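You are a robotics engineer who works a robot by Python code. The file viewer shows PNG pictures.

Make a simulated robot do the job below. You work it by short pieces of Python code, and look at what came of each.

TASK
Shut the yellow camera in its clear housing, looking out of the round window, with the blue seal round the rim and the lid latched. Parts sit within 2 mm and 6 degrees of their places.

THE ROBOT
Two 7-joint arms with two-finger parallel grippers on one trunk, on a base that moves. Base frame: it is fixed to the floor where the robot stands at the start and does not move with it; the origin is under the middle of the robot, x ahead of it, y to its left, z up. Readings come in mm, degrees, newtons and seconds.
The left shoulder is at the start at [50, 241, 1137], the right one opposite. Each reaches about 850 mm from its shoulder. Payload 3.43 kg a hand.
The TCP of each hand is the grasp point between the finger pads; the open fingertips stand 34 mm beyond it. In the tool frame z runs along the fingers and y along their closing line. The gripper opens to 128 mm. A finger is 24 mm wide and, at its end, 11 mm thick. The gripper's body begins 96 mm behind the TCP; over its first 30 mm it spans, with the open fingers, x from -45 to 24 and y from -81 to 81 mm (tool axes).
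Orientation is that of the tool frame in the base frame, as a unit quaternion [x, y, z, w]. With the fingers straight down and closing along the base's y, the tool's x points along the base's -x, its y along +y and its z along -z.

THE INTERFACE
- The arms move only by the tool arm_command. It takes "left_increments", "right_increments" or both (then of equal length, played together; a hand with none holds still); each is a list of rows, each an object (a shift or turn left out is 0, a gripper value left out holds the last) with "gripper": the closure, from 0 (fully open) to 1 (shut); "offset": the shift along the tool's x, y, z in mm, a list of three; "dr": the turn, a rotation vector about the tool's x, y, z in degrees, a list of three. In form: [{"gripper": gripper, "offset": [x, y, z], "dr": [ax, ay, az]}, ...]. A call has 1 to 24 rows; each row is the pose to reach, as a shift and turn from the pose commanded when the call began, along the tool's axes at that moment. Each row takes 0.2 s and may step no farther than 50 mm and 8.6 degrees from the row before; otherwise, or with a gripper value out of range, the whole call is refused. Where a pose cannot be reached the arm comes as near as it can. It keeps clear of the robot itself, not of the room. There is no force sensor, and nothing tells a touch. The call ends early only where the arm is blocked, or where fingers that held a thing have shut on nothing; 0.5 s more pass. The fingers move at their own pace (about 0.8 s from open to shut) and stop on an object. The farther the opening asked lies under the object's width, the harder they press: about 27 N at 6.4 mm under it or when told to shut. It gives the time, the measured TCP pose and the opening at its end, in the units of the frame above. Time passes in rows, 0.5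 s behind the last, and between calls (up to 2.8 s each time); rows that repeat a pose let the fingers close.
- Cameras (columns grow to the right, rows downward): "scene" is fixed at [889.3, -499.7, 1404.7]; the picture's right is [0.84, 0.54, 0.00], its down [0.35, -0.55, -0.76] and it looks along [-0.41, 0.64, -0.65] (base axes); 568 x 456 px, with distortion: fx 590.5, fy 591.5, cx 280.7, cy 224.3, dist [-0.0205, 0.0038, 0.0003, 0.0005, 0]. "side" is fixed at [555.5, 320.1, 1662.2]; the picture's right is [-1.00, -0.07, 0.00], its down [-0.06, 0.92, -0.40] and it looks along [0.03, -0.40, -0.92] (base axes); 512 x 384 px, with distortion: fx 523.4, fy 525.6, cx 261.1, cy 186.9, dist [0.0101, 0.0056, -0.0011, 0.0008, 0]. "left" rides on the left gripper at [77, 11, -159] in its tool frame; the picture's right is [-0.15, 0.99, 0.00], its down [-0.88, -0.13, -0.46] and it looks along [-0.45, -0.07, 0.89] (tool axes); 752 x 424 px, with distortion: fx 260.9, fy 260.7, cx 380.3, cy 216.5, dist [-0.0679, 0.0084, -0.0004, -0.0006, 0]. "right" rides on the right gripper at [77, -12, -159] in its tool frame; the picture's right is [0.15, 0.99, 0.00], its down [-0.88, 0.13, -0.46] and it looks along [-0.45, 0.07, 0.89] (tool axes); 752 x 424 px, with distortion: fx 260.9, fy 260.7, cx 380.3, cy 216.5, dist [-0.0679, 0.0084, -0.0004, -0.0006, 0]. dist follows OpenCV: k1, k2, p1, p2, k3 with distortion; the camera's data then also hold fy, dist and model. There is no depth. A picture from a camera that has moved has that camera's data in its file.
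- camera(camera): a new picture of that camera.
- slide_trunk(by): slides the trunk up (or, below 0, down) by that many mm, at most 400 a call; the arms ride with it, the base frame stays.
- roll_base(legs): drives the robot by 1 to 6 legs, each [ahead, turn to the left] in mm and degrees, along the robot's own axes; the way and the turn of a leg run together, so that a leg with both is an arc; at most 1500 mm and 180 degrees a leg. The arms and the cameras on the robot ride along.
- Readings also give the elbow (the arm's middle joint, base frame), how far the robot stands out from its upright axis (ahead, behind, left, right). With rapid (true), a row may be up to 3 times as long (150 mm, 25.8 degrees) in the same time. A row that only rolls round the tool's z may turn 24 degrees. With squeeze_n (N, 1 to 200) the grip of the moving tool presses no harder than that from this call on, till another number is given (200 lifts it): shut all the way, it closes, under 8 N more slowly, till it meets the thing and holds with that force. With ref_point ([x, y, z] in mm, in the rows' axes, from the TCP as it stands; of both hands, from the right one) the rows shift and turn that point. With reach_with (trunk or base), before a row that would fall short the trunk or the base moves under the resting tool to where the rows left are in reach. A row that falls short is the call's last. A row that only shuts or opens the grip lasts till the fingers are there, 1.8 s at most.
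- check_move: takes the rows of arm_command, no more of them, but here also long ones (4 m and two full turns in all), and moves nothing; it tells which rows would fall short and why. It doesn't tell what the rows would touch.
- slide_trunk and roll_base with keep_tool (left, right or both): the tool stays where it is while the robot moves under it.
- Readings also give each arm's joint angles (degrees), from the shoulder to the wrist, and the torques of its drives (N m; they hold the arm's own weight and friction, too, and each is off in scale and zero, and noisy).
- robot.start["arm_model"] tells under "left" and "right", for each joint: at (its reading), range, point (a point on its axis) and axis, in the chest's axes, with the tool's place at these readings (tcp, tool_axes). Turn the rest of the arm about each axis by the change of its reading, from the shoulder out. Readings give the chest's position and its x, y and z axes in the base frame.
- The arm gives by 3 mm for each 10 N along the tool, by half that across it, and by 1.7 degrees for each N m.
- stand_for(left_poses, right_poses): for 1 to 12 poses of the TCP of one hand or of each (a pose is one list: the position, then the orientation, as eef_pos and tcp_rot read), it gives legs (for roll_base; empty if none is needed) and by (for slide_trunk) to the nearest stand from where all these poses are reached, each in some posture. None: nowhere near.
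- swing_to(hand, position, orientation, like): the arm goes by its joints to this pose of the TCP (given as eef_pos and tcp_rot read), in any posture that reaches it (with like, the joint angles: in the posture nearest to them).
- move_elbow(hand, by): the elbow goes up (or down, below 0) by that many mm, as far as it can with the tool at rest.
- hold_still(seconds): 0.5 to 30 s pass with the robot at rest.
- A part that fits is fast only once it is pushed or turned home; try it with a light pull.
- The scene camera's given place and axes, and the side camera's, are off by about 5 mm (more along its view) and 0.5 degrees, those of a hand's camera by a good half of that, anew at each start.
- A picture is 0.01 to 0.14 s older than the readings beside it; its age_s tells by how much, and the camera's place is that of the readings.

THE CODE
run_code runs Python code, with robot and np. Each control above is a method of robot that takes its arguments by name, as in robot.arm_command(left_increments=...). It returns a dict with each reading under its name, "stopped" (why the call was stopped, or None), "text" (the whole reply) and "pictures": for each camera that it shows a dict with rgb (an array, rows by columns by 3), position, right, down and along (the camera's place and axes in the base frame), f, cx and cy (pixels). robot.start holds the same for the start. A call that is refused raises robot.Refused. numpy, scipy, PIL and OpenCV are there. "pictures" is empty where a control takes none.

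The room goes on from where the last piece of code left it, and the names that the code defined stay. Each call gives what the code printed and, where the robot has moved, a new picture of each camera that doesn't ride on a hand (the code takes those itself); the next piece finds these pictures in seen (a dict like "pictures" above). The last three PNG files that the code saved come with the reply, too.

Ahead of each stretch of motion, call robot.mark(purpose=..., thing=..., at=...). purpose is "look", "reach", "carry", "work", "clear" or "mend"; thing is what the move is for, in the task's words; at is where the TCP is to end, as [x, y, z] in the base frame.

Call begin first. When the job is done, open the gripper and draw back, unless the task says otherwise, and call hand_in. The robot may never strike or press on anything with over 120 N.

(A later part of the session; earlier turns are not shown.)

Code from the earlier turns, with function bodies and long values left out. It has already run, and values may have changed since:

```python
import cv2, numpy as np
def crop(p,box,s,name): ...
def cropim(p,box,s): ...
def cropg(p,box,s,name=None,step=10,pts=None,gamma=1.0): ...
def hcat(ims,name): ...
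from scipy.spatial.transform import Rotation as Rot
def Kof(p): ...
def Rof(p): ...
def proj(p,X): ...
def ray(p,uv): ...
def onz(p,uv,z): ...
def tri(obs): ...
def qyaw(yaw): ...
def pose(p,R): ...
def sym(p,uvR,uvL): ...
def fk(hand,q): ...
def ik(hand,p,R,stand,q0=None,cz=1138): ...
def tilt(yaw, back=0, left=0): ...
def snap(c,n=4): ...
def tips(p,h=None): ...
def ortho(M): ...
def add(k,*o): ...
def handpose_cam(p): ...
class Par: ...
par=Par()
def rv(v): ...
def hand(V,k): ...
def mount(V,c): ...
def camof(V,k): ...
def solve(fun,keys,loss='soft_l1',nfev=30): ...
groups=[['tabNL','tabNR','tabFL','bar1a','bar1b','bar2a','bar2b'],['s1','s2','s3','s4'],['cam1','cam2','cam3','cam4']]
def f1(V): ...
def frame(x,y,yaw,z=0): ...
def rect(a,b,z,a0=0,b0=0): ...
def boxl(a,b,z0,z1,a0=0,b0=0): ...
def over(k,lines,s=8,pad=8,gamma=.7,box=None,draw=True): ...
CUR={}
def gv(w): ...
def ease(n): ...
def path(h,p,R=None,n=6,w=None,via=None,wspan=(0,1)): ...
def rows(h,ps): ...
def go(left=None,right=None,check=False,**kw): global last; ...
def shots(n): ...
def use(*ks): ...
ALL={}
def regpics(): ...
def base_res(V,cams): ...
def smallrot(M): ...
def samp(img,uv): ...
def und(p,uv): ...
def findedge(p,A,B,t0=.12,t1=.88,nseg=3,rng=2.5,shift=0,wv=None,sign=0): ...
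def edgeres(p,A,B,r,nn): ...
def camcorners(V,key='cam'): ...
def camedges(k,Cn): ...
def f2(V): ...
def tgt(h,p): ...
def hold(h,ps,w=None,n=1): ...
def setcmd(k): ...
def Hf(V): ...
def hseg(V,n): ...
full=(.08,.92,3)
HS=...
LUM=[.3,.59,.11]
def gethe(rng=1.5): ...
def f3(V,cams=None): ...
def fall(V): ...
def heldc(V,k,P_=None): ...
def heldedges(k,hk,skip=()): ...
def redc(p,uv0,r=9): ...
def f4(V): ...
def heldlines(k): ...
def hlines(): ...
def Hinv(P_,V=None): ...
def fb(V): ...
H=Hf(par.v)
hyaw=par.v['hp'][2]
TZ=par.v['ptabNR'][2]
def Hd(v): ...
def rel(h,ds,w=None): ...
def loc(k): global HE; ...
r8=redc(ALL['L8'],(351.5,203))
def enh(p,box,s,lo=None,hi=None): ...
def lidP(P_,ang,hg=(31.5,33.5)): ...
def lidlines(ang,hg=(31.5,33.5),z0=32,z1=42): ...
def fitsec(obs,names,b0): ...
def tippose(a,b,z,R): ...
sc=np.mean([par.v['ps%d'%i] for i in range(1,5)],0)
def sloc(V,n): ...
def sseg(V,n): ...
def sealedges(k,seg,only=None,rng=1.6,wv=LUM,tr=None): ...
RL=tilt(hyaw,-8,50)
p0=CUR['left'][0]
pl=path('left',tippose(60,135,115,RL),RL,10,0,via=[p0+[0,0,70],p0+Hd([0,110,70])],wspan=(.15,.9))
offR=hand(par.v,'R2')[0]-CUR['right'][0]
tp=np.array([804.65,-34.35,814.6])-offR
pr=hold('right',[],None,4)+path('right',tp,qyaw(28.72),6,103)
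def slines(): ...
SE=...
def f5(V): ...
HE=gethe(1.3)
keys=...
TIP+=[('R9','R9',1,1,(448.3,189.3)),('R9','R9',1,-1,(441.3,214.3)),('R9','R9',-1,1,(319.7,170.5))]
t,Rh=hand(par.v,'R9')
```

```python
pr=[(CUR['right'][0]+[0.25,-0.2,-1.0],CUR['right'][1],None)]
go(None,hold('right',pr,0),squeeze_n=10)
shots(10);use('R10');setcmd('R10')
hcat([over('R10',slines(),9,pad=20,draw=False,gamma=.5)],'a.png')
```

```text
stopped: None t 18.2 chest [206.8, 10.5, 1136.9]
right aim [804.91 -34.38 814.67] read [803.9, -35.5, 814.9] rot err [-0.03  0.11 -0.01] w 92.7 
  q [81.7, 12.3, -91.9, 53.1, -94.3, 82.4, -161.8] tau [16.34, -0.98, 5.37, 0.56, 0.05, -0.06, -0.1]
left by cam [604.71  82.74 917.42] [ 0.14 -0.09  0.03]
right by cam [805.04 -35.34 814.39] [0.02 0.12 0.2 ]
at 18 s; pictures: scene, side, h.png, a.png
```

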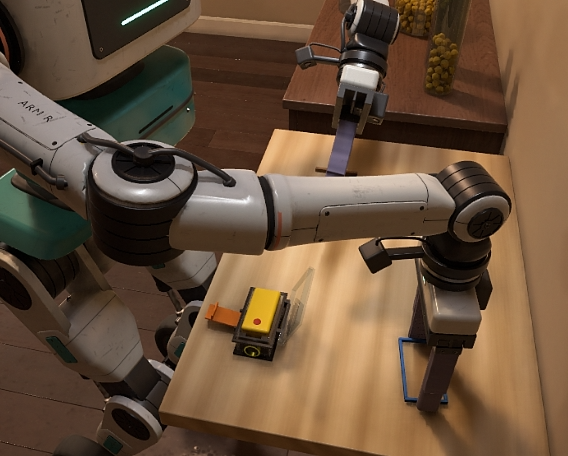

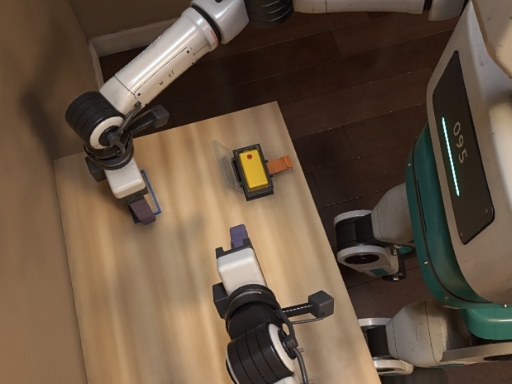

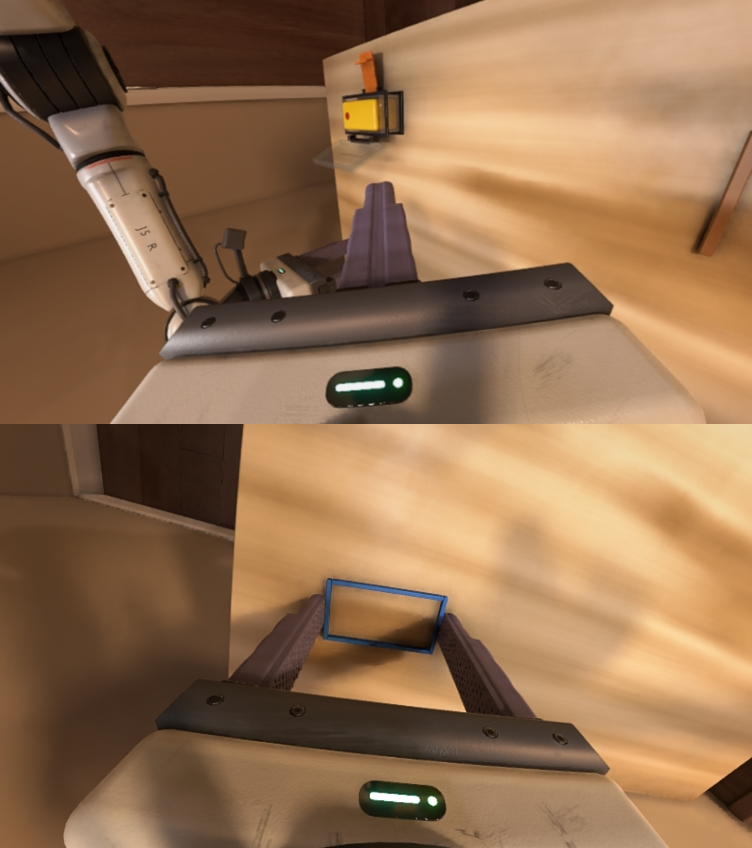

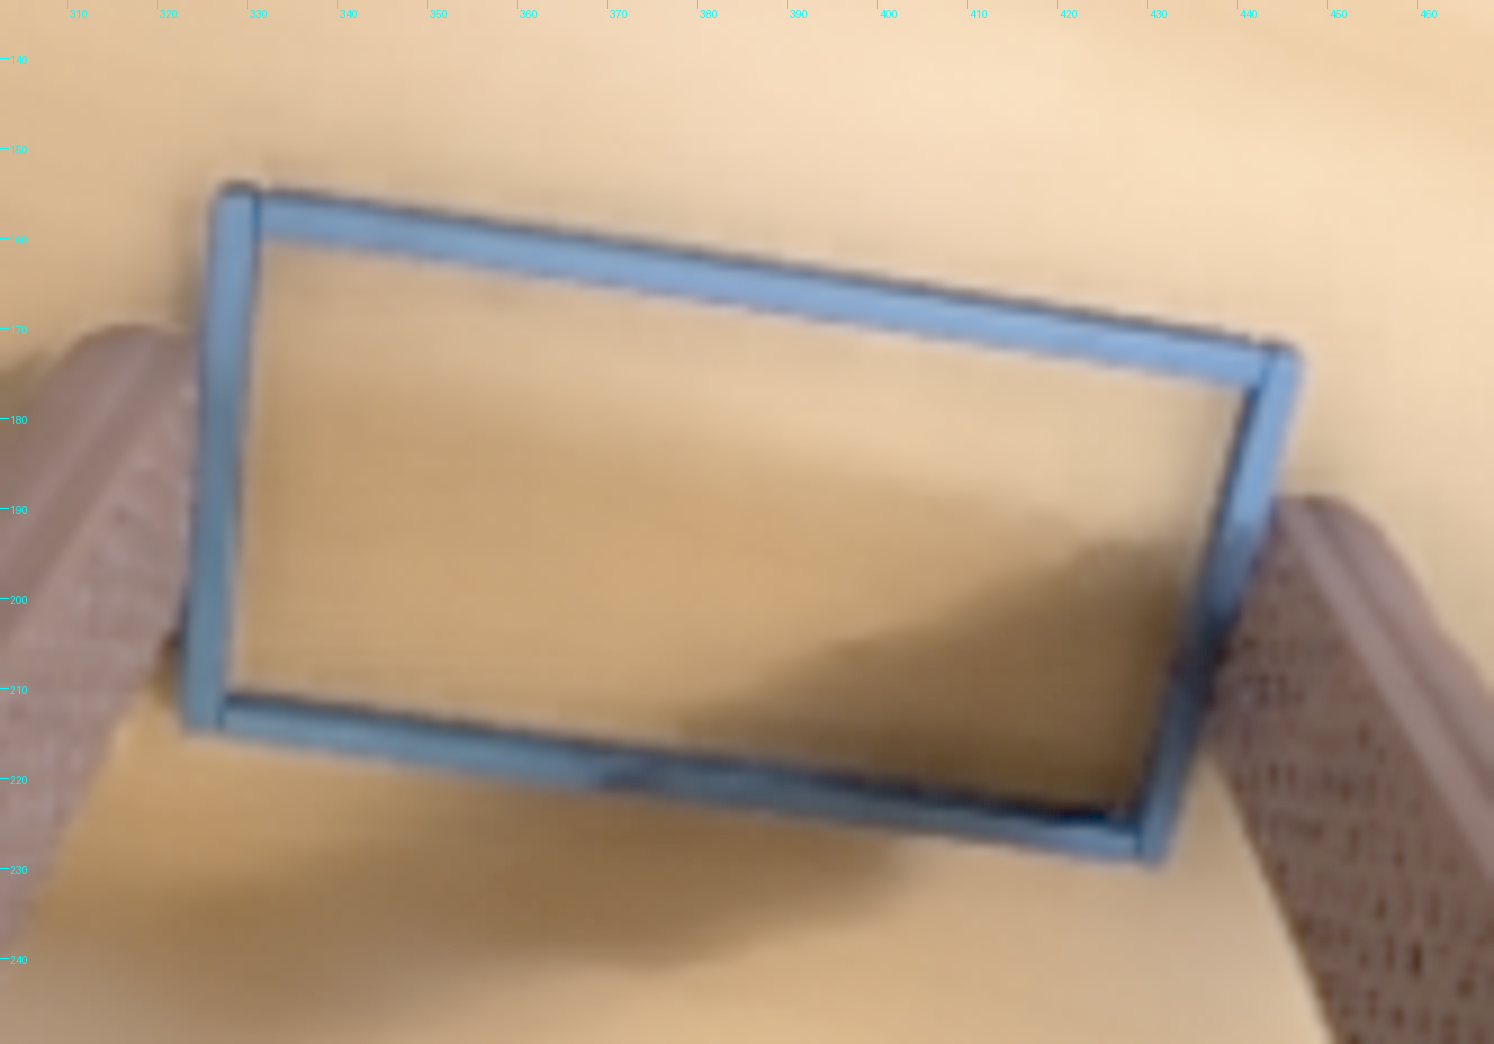

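```python
p0=CUR['right'][0];h0=Hinv(p0)
pe=tgt('right',H([0,0,34+44]))
pr=path('right',pe,qyaw(hyaw+.1),11,via=[H([h0[0],h0[1],34+130]),H([-8,0,34+190])])
for p,R,w in pr:print(Hinv(p)-[0,0,34])
r=go(None,pr,check=True)
if 'every row' in r['text']:
    robot.mark(purpose='carry',thing='blue seal',at=[600.4,-90,842.5])
    go(None,pr)
    shots(11);use('R11','S11','L11');setcmd('R11');setcmd('L11')
    hcat([over('R11',hlines(),8,pad=22,draw=False),over('S11',hlines(),9,draw=False,gamma=.6,pad=14)],'a.png')
```

```text
[210.15 -18.89  14.98]
[204.45 -18.39  38.49]
[189.92 -17.13  66.52]
[165.04 -14.96  93.68]
[131.42 -12.   115.31]
[ 92.35  -8.54 127.67]
[ 52.58  -4.96 126.88]
[ 20.41  -1.98 109.82]
[ 4.2  -0.36 82.99]
[-0.06  0.18 59.2 ]
[-0.05  0.28 44.53]
every row is in reach
stopped: None t 21.3 chest [208.2, 12.2, 1136.2]
right aim [600.22 -89.68 858.86] read [600.6, -89.5, 858.7] rot err [-0.23 -0.04 -0.03] w 92.7 
  q [85.3, 40.8, -92.8, 118.0, -96.0, 86.7, -117.0] tau [11.0, -0.08, 6.11, 1.19, -0.01, -0.03, -0.08]
left by cam [604.7   82.72 917.43] [ 0.13 -0.09  0.02]
right by cam [600.75 -89.58 859.49] [-0.08 -0.03  0.07]
at 21 s; pictures: scene, side, h.png
```

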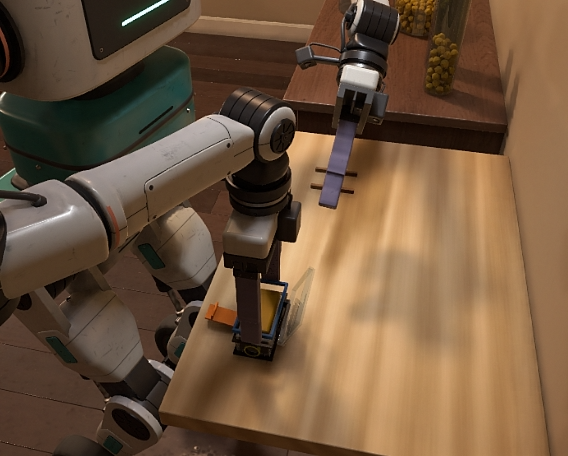

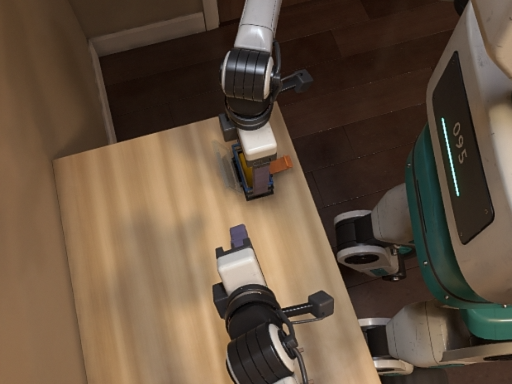

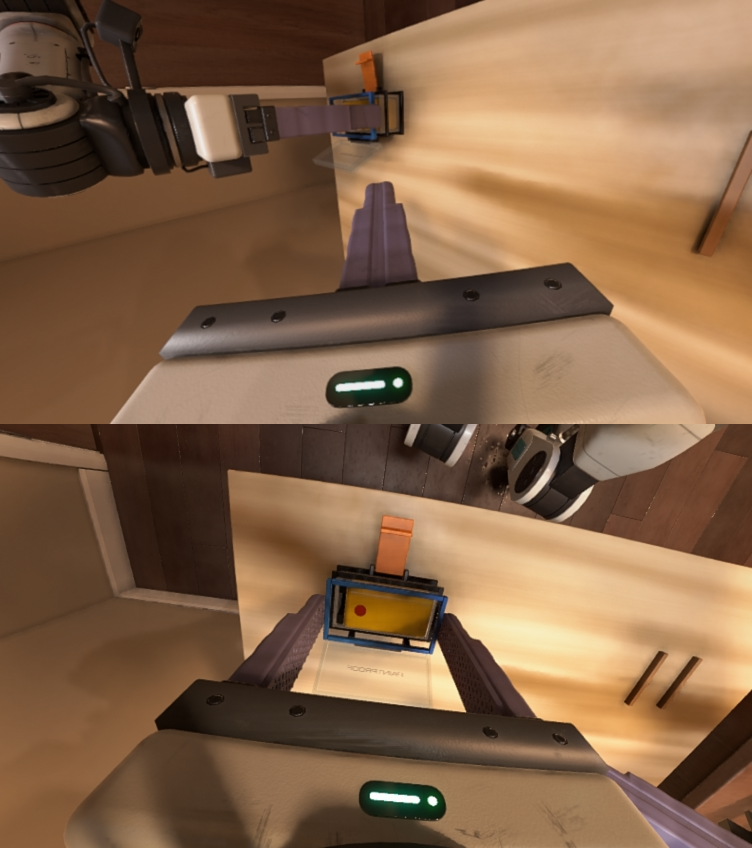

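```python
par.add('sh',[0,0,34.3,0,0,0],[1.5,.3,.6,1.5,.4,.4])
def shseg(k):
    def f(V,n):
        t,Rh=hand(V,k);q=V['sh'];P_=sloc(V,n) if isinstance(n,str) else np.array(n,float)
        return ((P_*[-1,1,-1])@rv([q[4],q[3],q[5]]).T+q[:3])@Rh.T+t
    return f
SH=sealedges('R10',shseg('R10'),tr={'Oh':(.05,.25,1),'Ih':(.05,.4,2),'Ok':(.04,.2,1),'Ik':(.05,.3,2),'Ow':(.04,.2,1)})
def f6(V):return [edgeres(camof(V,k),*shseg(k)(V,n),0,nn)/.18 for k,n,e,nn in SH]
solve(f6,['sh']);print(par.v['sh'],par.sd)
def shl(k):return [shseg(k)(par.v,a+b) for a in 'OI' for b in 'lhwk']
over('R11',hlines(),11,pad=16,draw=False,gamma=.6).save('a.png')
over('R11',hlines()+shl('R11'),11,pad=10,gamma=.6).save('b.png')
hcat([over('S11',shl('R11'),10,gamma=.6,pad=14),over('L11',shl('R11'),10,gamma=.6,pad=16)],'c.png')
```

```text
rms 0.3817011041458712 22
[-0.11 -0.22 34.12  0.27 -0.05  0.14] {'sh': array([0.1 , 0.07, 0.22, 0.41, 0.37, 0.16])}
at 21 s; pictures: a.png, b.png, c.png
```

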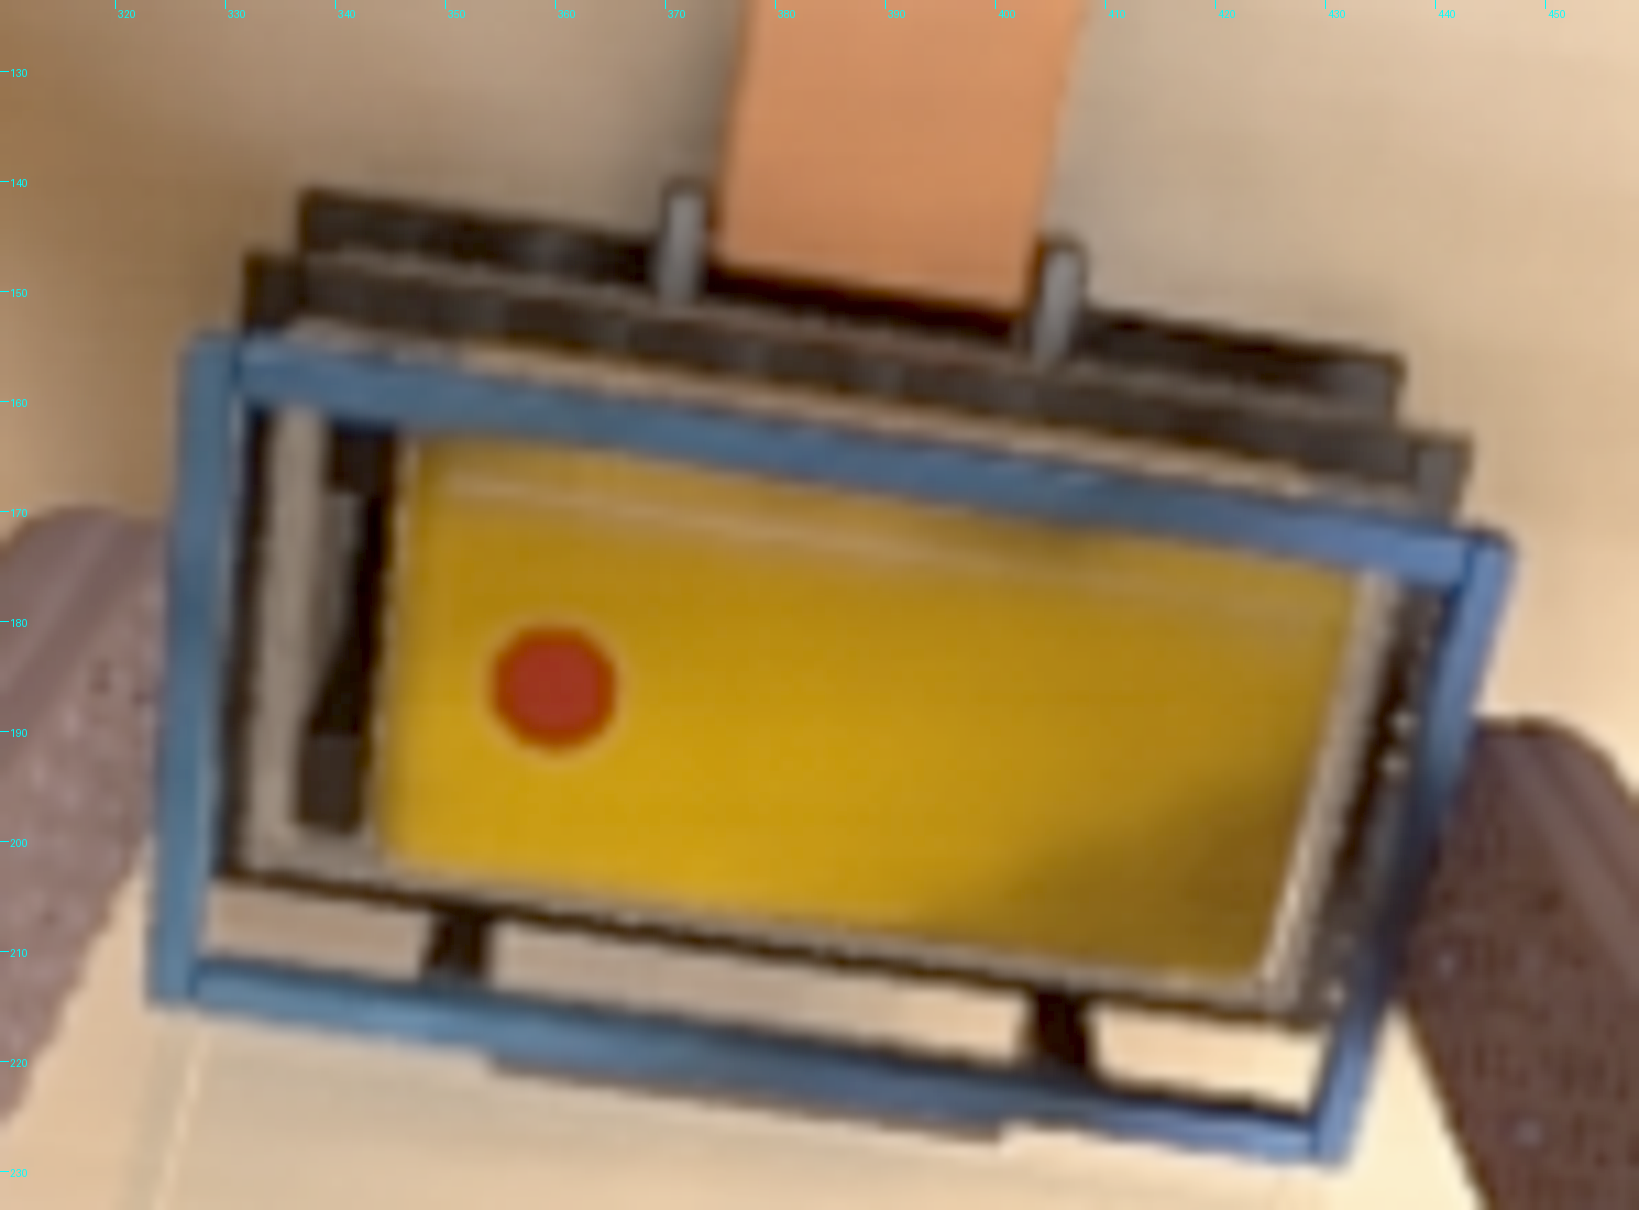

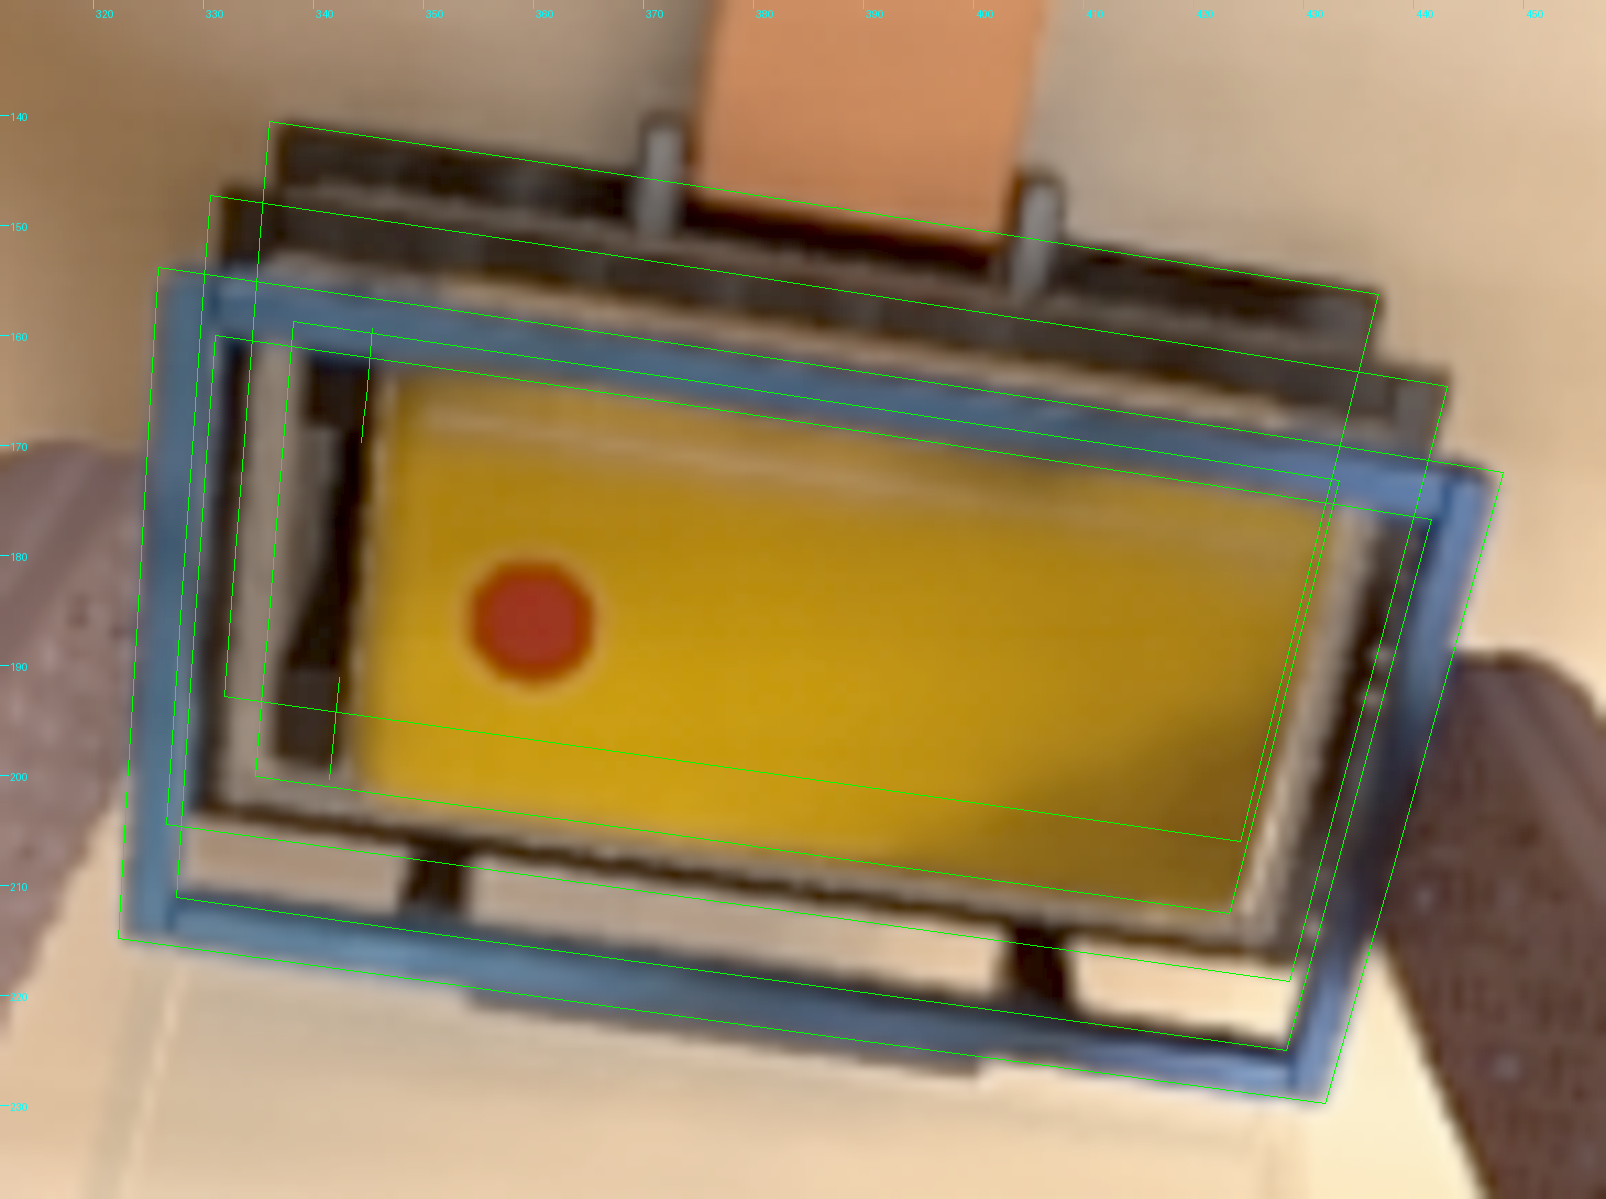

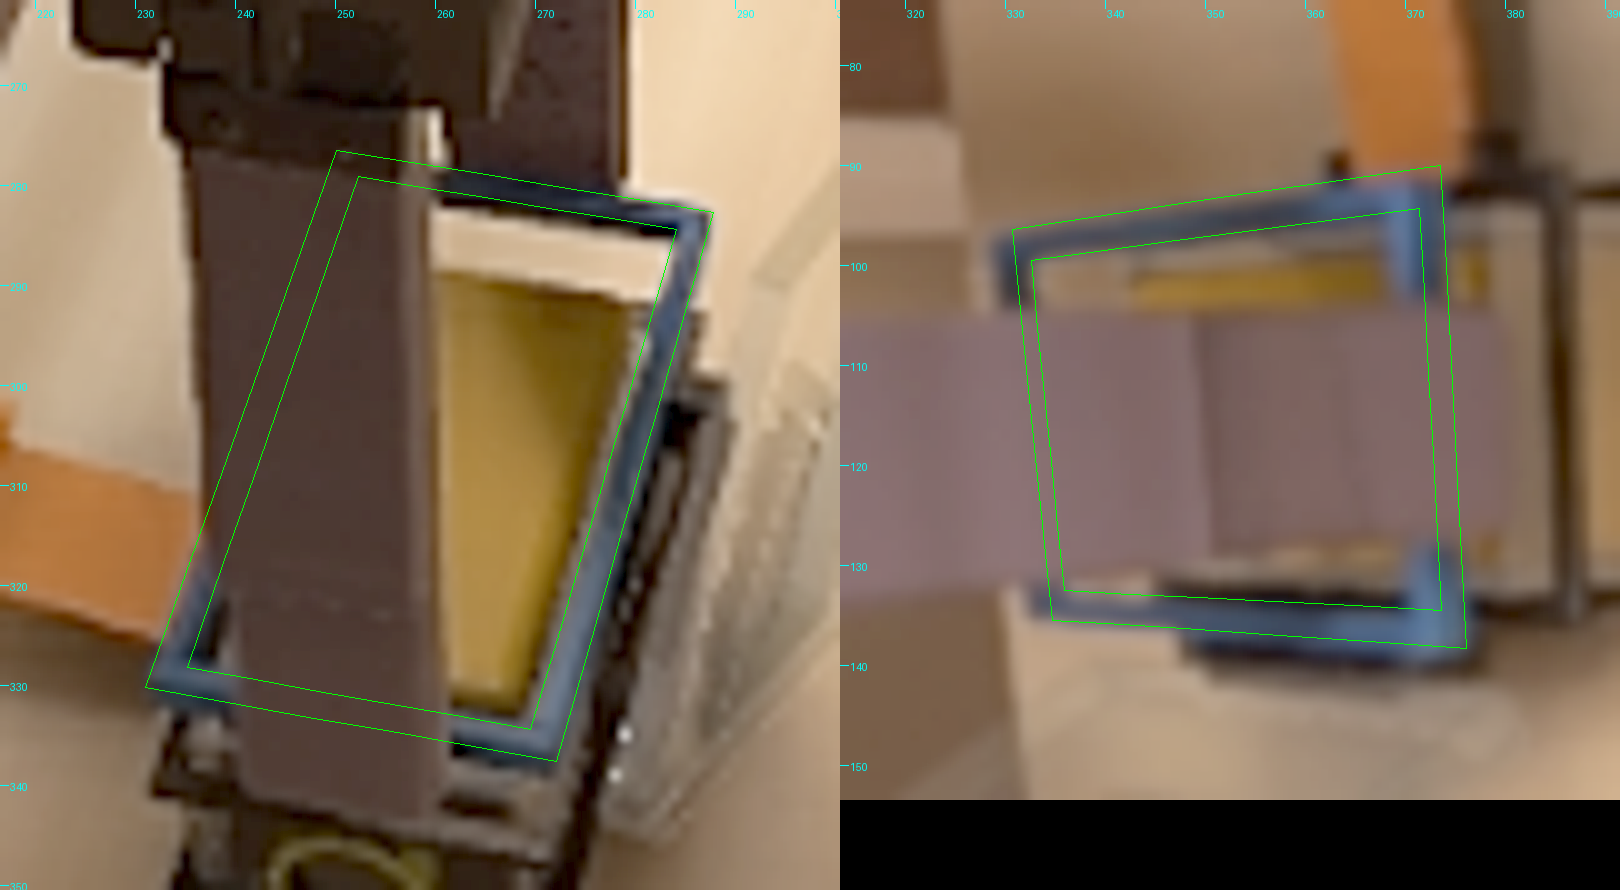

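```python
HS['R11']=[('bl',.03,.28,2),('bl',.76,.97,2),('Fw',.015,.08,1),('Fk',.015,.08,1),('bk',.015,.08,1),('bw',.015,.08,1),('Fh',.03,.17,1),('Fh',.3,.7,2),('Fh',.85,.97,1),('Ow',.2,.9,3),('Ok',.2,.9,3),('Iw',.75,.95,1),('Ih',.01,.06,1),('Oh',.1,.9,3),('fl',.008,.04,1),('fl',.96,.99,1)]
loc('R11')
def sealrep(k):
    b=Hinv(shseg(k)(par.v,rect(25.7,46.6,0)[:4]));print(b,b.mean(0))
sealrep('R11')
# direct: back-project found edge points on their planes
p=camof(par.v,'R11')
for k,n,e,nn in HE:
    if k=='R11':z=hseg(par.v,n)[0,2];print(n,[Hinv(onz(p,u,z))[:2].round(2).tolist() for u in e])
print('red',Hinv(tri([(p,redc(ALL['R11'],(360,186))),(camof(par.v,'L8'),r8),(camof(par.v,'S9'),redc(ALL['S9'],(258,322),6))])[0]))
```

```text
rms 0.9486248632094808 443
rms 0.8703587979611815 445
R11 tcp in housing [ 0.85 -0.45 80.01] [-0.12 -0.02  0.1 ] true-cmd [ 1.1  -0.37  1.49]
bl [-0.2  -0.05]; bl [-0.21 -0.14]; Fw [0.01]; Fk [0.07]; bk [0.45]; bw [-0.25]; Fh [0.02]; Fh [-0.11 -0.17]; Fh [-0.08]; Ow [0.27 0.29 0.38]; Ok [-0.39 -0.14 -0.26]; Iw [-0.14]; Ih [0.53]; Oh [0.26 0.2  0.26]; fl [-0.04]; fl [0.16]
[[-24.78 -47.32  46.08]
 [ 26.62 -47.35  45.82]
 [ 26.69  45.85  45.71]
 [-24.71  45.88  45.97]] [ 0.95 -0.74 45.89]
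bl [[-25.59, -38.15], [-25.73, -26.45]]
bl [[-25.58, 29.22], [-25.64, 39.04]]
Fw [[-23.33, -46.78]]
Fk [[-23.3, 46.85]]
bk [[-23.26, 47.24]]
bw [[-23.31, -47.03]]
Fh [[25.75, -37.45]]
Fh [[25.89, -9.39], [25.95, 9.32]]
Fh [[25.86, 38.32]]
Ow [[-8.11, -42.76], [2.17, -42.75], [12.45, -42.67]]
Ok [[-8.1, 42.64], [2.2, 42.86], [12.47, 42.76]]
Iw [[12.88, -39.48]]
Ih [[17.91, -36.61]]
Oh [[21.79, -22.95], [21.84, -0.04], [21.78, 22.86]]
fl [[-25.74, -44.55]]
fl [[-25.91, 44.39]]
red [  0.08 -19.76  39.22]
at 21 s; pictures: none, as the robot has not moved
```

```python
go(None,rel('right',[[-.6,.55,-6.5],[-.8,.7,-12]]))
shots(12);use('R12','S12','L12');setcmd('R12');setcmd('L12')
HS['R12']=[('bl',.03,.28,2),('bl',.76,.97,2),('bk',.015,.08,1),('bw',.015,.08,1),('Iw',.75,.95,1),('Iw',.05,.22,1),('fl',.008,.04,1),('fl',.96,.99,1)]
loc('R12');sealrep('R12')
print('red',Hinv(onz(camof(par.v,'R12'),redc(ALL['R12'],(358,191)),TZ+39.2)),Hinv(onz(camof(par.v,'R11'),redc(ALL['R11'],(360,186)),TZ+39.2)))
over('R12',hlines(),10,pad=12,draw=False,gamma=.6).save('a.png')
hcat([over('S12',shl('R12'),10,gamma=.6,pad=14,draw=False),over('L12',shl('R12'),10,gamma=.6,pad=16,draw=False)],'c.png')
```

```text
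stopped: None t 22.0 chest [207.8, 12.1, 1136.4]
right aim [599.23 -89.3  846.86] read [600.6, -90.6, 850.1] rot err [-0.03 -0.47 -0.03] w 92.8 
  q [84.2, 40.7, -93.5, 118.0, -97.7, 85.7, -116.6] tau [8.2, -0.94, 4.03, 0.5, 0.15, -0.19, -0.2]
left by cam [604.47  82.62 917.79] [ 0.14 -0.13  0.02]
right by cam [600.92 -88.85 849.41] [-0.08 -0.39 -0.06]
rms 0.9251196450316039 476
rms 0.9261726391924728 479
R12 tcp in housing [ 0.83  0.24 68.47] [-0.02 -0.22  0.04] true-cmd [ 1.83 -0.11  1.94]
bl [-0.01  0.08]; bl [-0.11 -0.05]; bk [-0.16]; bw [-0.1]; Iw [0.13]; Iw [0.12]; fl [0.1]; fl [0.25]
[[-24.72 -46.59  34.41]
 [ 26.68 -46.68  34.35]
 [ 26.84  46.52  34.28]
 [-24.56  46.61  34.34]] [ 1.06 -0.04 34.34]
red [ -0.25 -19.92  39.2 ] [  0.06 -19.92  39.2 ]
at 22 s; pictures: scene, side, h.png, a.png, c.png
```

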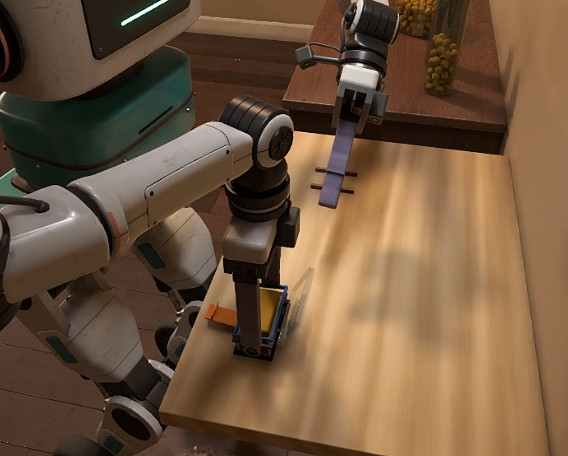

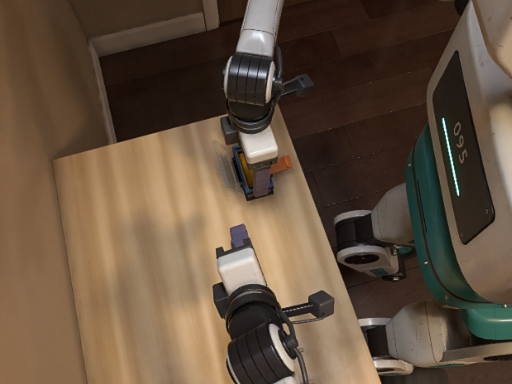

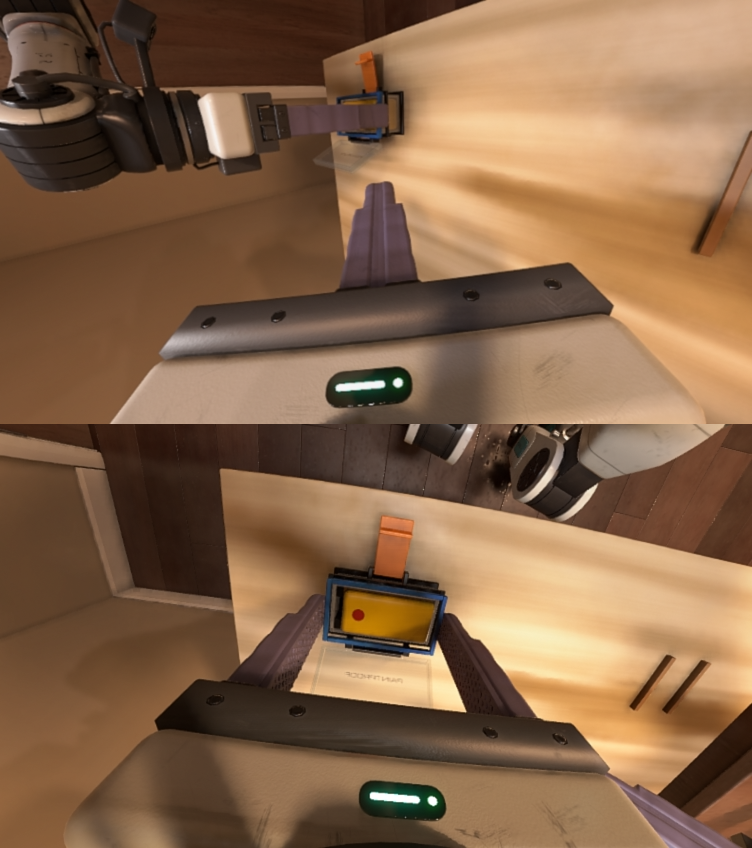

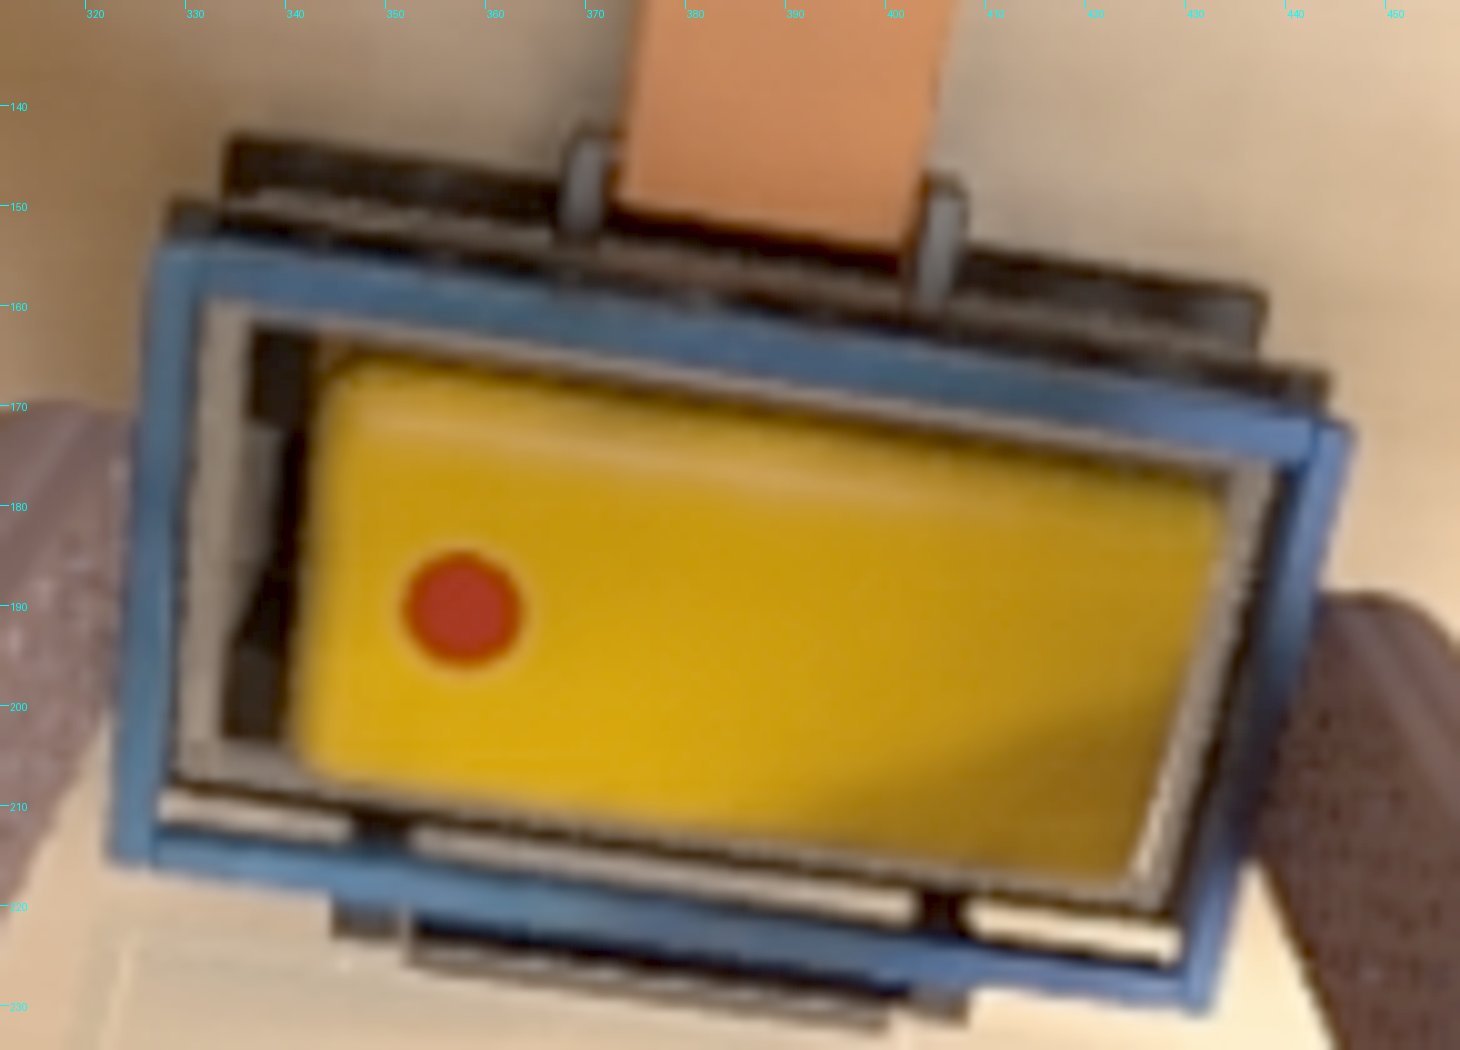

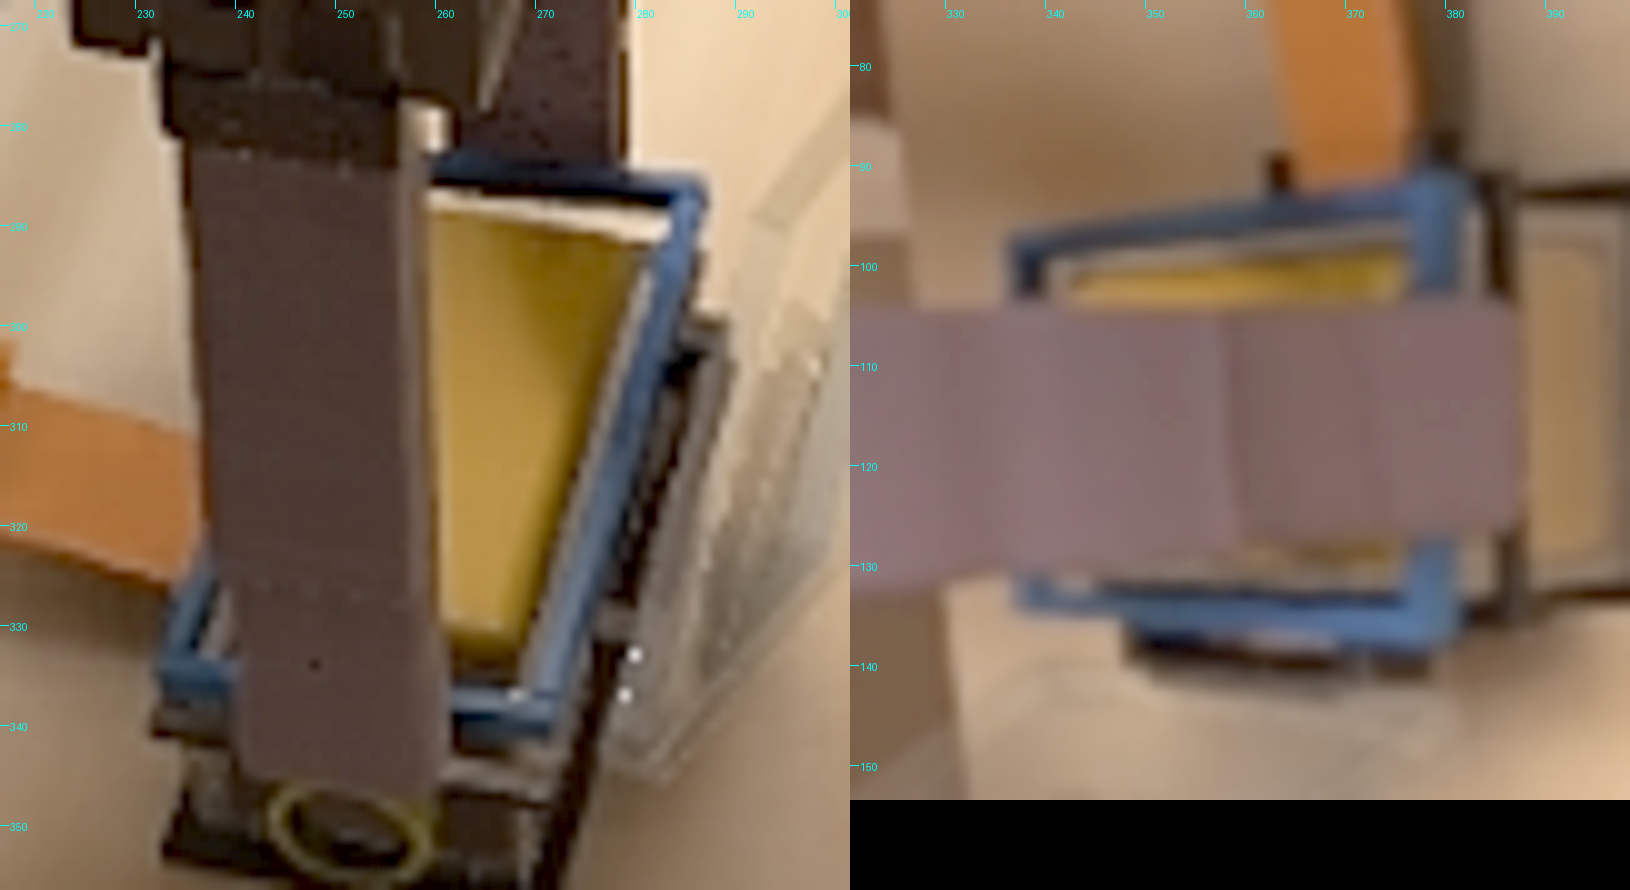

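```python
cmd12=ALL['R12']['cmd'];par.add('cx',np.zeros(6),[5,5,5,1,1,1]);ALL['R12']['cmd']=(cmd12[0],cmd12[1],'cx')
HS['R12']+=[('Fh',.03,.17,1),('Fh',.3,.7,2),('Fh',.85,.97,1)]
HS['L12']=[('bk',*full),('fk',.05,.2,1),('fk',.85,.95,1),('bl',.8,.95,1),('Bh',.8,.95,1)]
ALL['L12']['cmd']=None
HE=gethe(1.8);solve(fb,['hR12','cx','hL12']);HE=gethe(1.3);solve(fb,['hR12','cx','hL12'])
t,Rh=hand(par.v,'R12');print(Hinv(t),par.sd)
sh0=par.v['sh'].copy();par.add('sh',[sh0[0],sh0[1],sh0[2],0,0,sh0[5]],[.5,.2,1,6,.5,.3],keep=False);par.v['sh'][3]=-3
SH=sealedges('R12',shseg('R12'),only=['Ol','Il','Oh','Ih','Ok','Ow'],wv=[1,0,-1],tr={'Oh':(.85,.97,1),'Ih':(.3,.7,2),'Ok':(.04,.2,1),'Ow':(.04,.2,1)})
SH+=sealedges('R12',shseg('R12'),only=['Oh'],wv=[1,0,-1],tr={'Oh':(.03,.17,1)})
SH+=sealedges('S12',shseg('R12'),only=['Ok','Ik'],tr={'Ok':(.4,.9,2),'Ik':(.4,.85,2)})
solve(f6,['sh']);print(sh0,par.v['sh'],par.sd);sealrep('R12')
print('; '.join('%s %s %s'%(e[0],e[1],r_*.18) for e,r_ in zip(SH,f6(par.v))))
hcat([over('S12',shl('R12'),10,gamma=.6,pad=8),over('L12',shl('R12')+hlines()[4:8],10,gamma=.6,pad=8)],'a.png')
br=[H(l) for s_ in(-1,1) for l in boxl(3.3,2.5,26,36,29.3,s_*25.5)]
hcat([over('L8',br,12,gamma=.4),over('L4',br[:6],14,gamma=.4),over('L3',br,9,gamma=.4)],'b.png')
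hcat([over('L8',br,12,gamma=.4,draw=False),over('L4',br[:6],14,gamma=.4,draw=False),over('L3',br,9,gamma=.4,draw=False)],'c.png')
```

```text
rms 0.8431002374171268 494
rms 0.8448824111205442 496
[ 0.48  0.4  69.84] {'hR12': array([0.17, 0.15, 0.38, 0.1 , 0.1 , 0.08]), 'cx': array([0.48, 0.47, 0.59, 0.14, 0.14, 0.13]), 'hL12': array([0.36, 0.35, 0.65, 0.11, 0.1 , 0.11])}
Traceback (most recent call last):
  File "code37", line 9, in f6
    def f6(V):return [edgeres(camof(V,k),*shseg(k)(V,n),0,nn)/.18 for k,n,e,nn in SH]
                                          ~~~~~~~~^^^^^
  File "code37", line 5, in f
    t,Rh=hand(V,k);q=V['sh'];P_=sloc(V,n) if isinstance(n,str) else np.array(n,float)
         ~~~~^^^^^
  File "code11", line 28, in hand
    t,Rh=handpose_cam(PIC[k]);d=V['h'+k]+V['n'+PIC[k]['cam']];return t+Rh@d[:3],Rh@rv(d[3:])
         ~~~~~~~~~~~~^^^^^^^^
  File "code11", line 15, in handpose_cam
    t0,M0=NOM[p['cam']];Rh=Rof(p).T@M0;return p['position']-Rh@t0,Rh
          ~~~^^^^^^^^^^
KeyError: 'scene'
at 22 s; pictures: none, as the robot has not moved
```

```python
def f6(V):return [edgeres(camof(V,k),*shseg('R'+k[1:])(V,n),0,nn)/.25 for k,n,e,nn in SH]
solve(f6,['sh']);print(sh0,par.v['sh'],par.sd);sealrep('R12')
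print('; '.join('%s %s %s'%(e[0],e[1],r_*.25) for e,r_ in zip(SH,f6(par.v))))
hcat([over('S12',shl('R12'),10,gamma=.6,pad=8),over('L12',shl('R12')+hlines()[4:8],10,gamma=.6,pad=8)],'a.png')
br=[H(l) for s_ in(-1,1) for l in boxl(3.3,2.5,26,36,29.3,s_*25.5)]
hcat([over('L8',br,10,gamma=.4),over('L4',br[:6],14,gamma=.4),over('L3',br,9,gamma=.4)],'b.png')
hcat([over('L8',br,10,gamma=.4,draw=False),over('L4',br[:6],14,gamma=.4,draw=False),over('L3',br,9,gamma=.4,draw=False)],'c.png')
```

```text
rms 1.9238927072747887 22
[-0.11 -0.22 34.12  0.27 -0.05  0.14] [-0.58 -0.13 34.12 -6.87 -0.11  0.15] {'sh': array([0.16, 0.13, 0.35, 0.76, 0.41, 0.2 ])}
[[-24.33 -46.39  32.55]
 [ 26.66 -46.5   39.02]
 [ 26.87  46.7   38.9 ]
 [-24.12  46.81  32.43]] [ 1.27  0.16 35.72]
R12 ol [-0.39 -0.56 -0.66]; R12 Il [0.29 0.35 0.36]; R12 Oh [0.52]; R12 ih [-0.31 -0.28]; R12 Ow [-0.05]; R12 Ok [0.18]; R12 Oh [0.46]; S12 Ok [-1.56  0.73]; S12 ik [ 0.16 -0.1 ]
at 22 s; pictures: a.png, b.png, c.png
```

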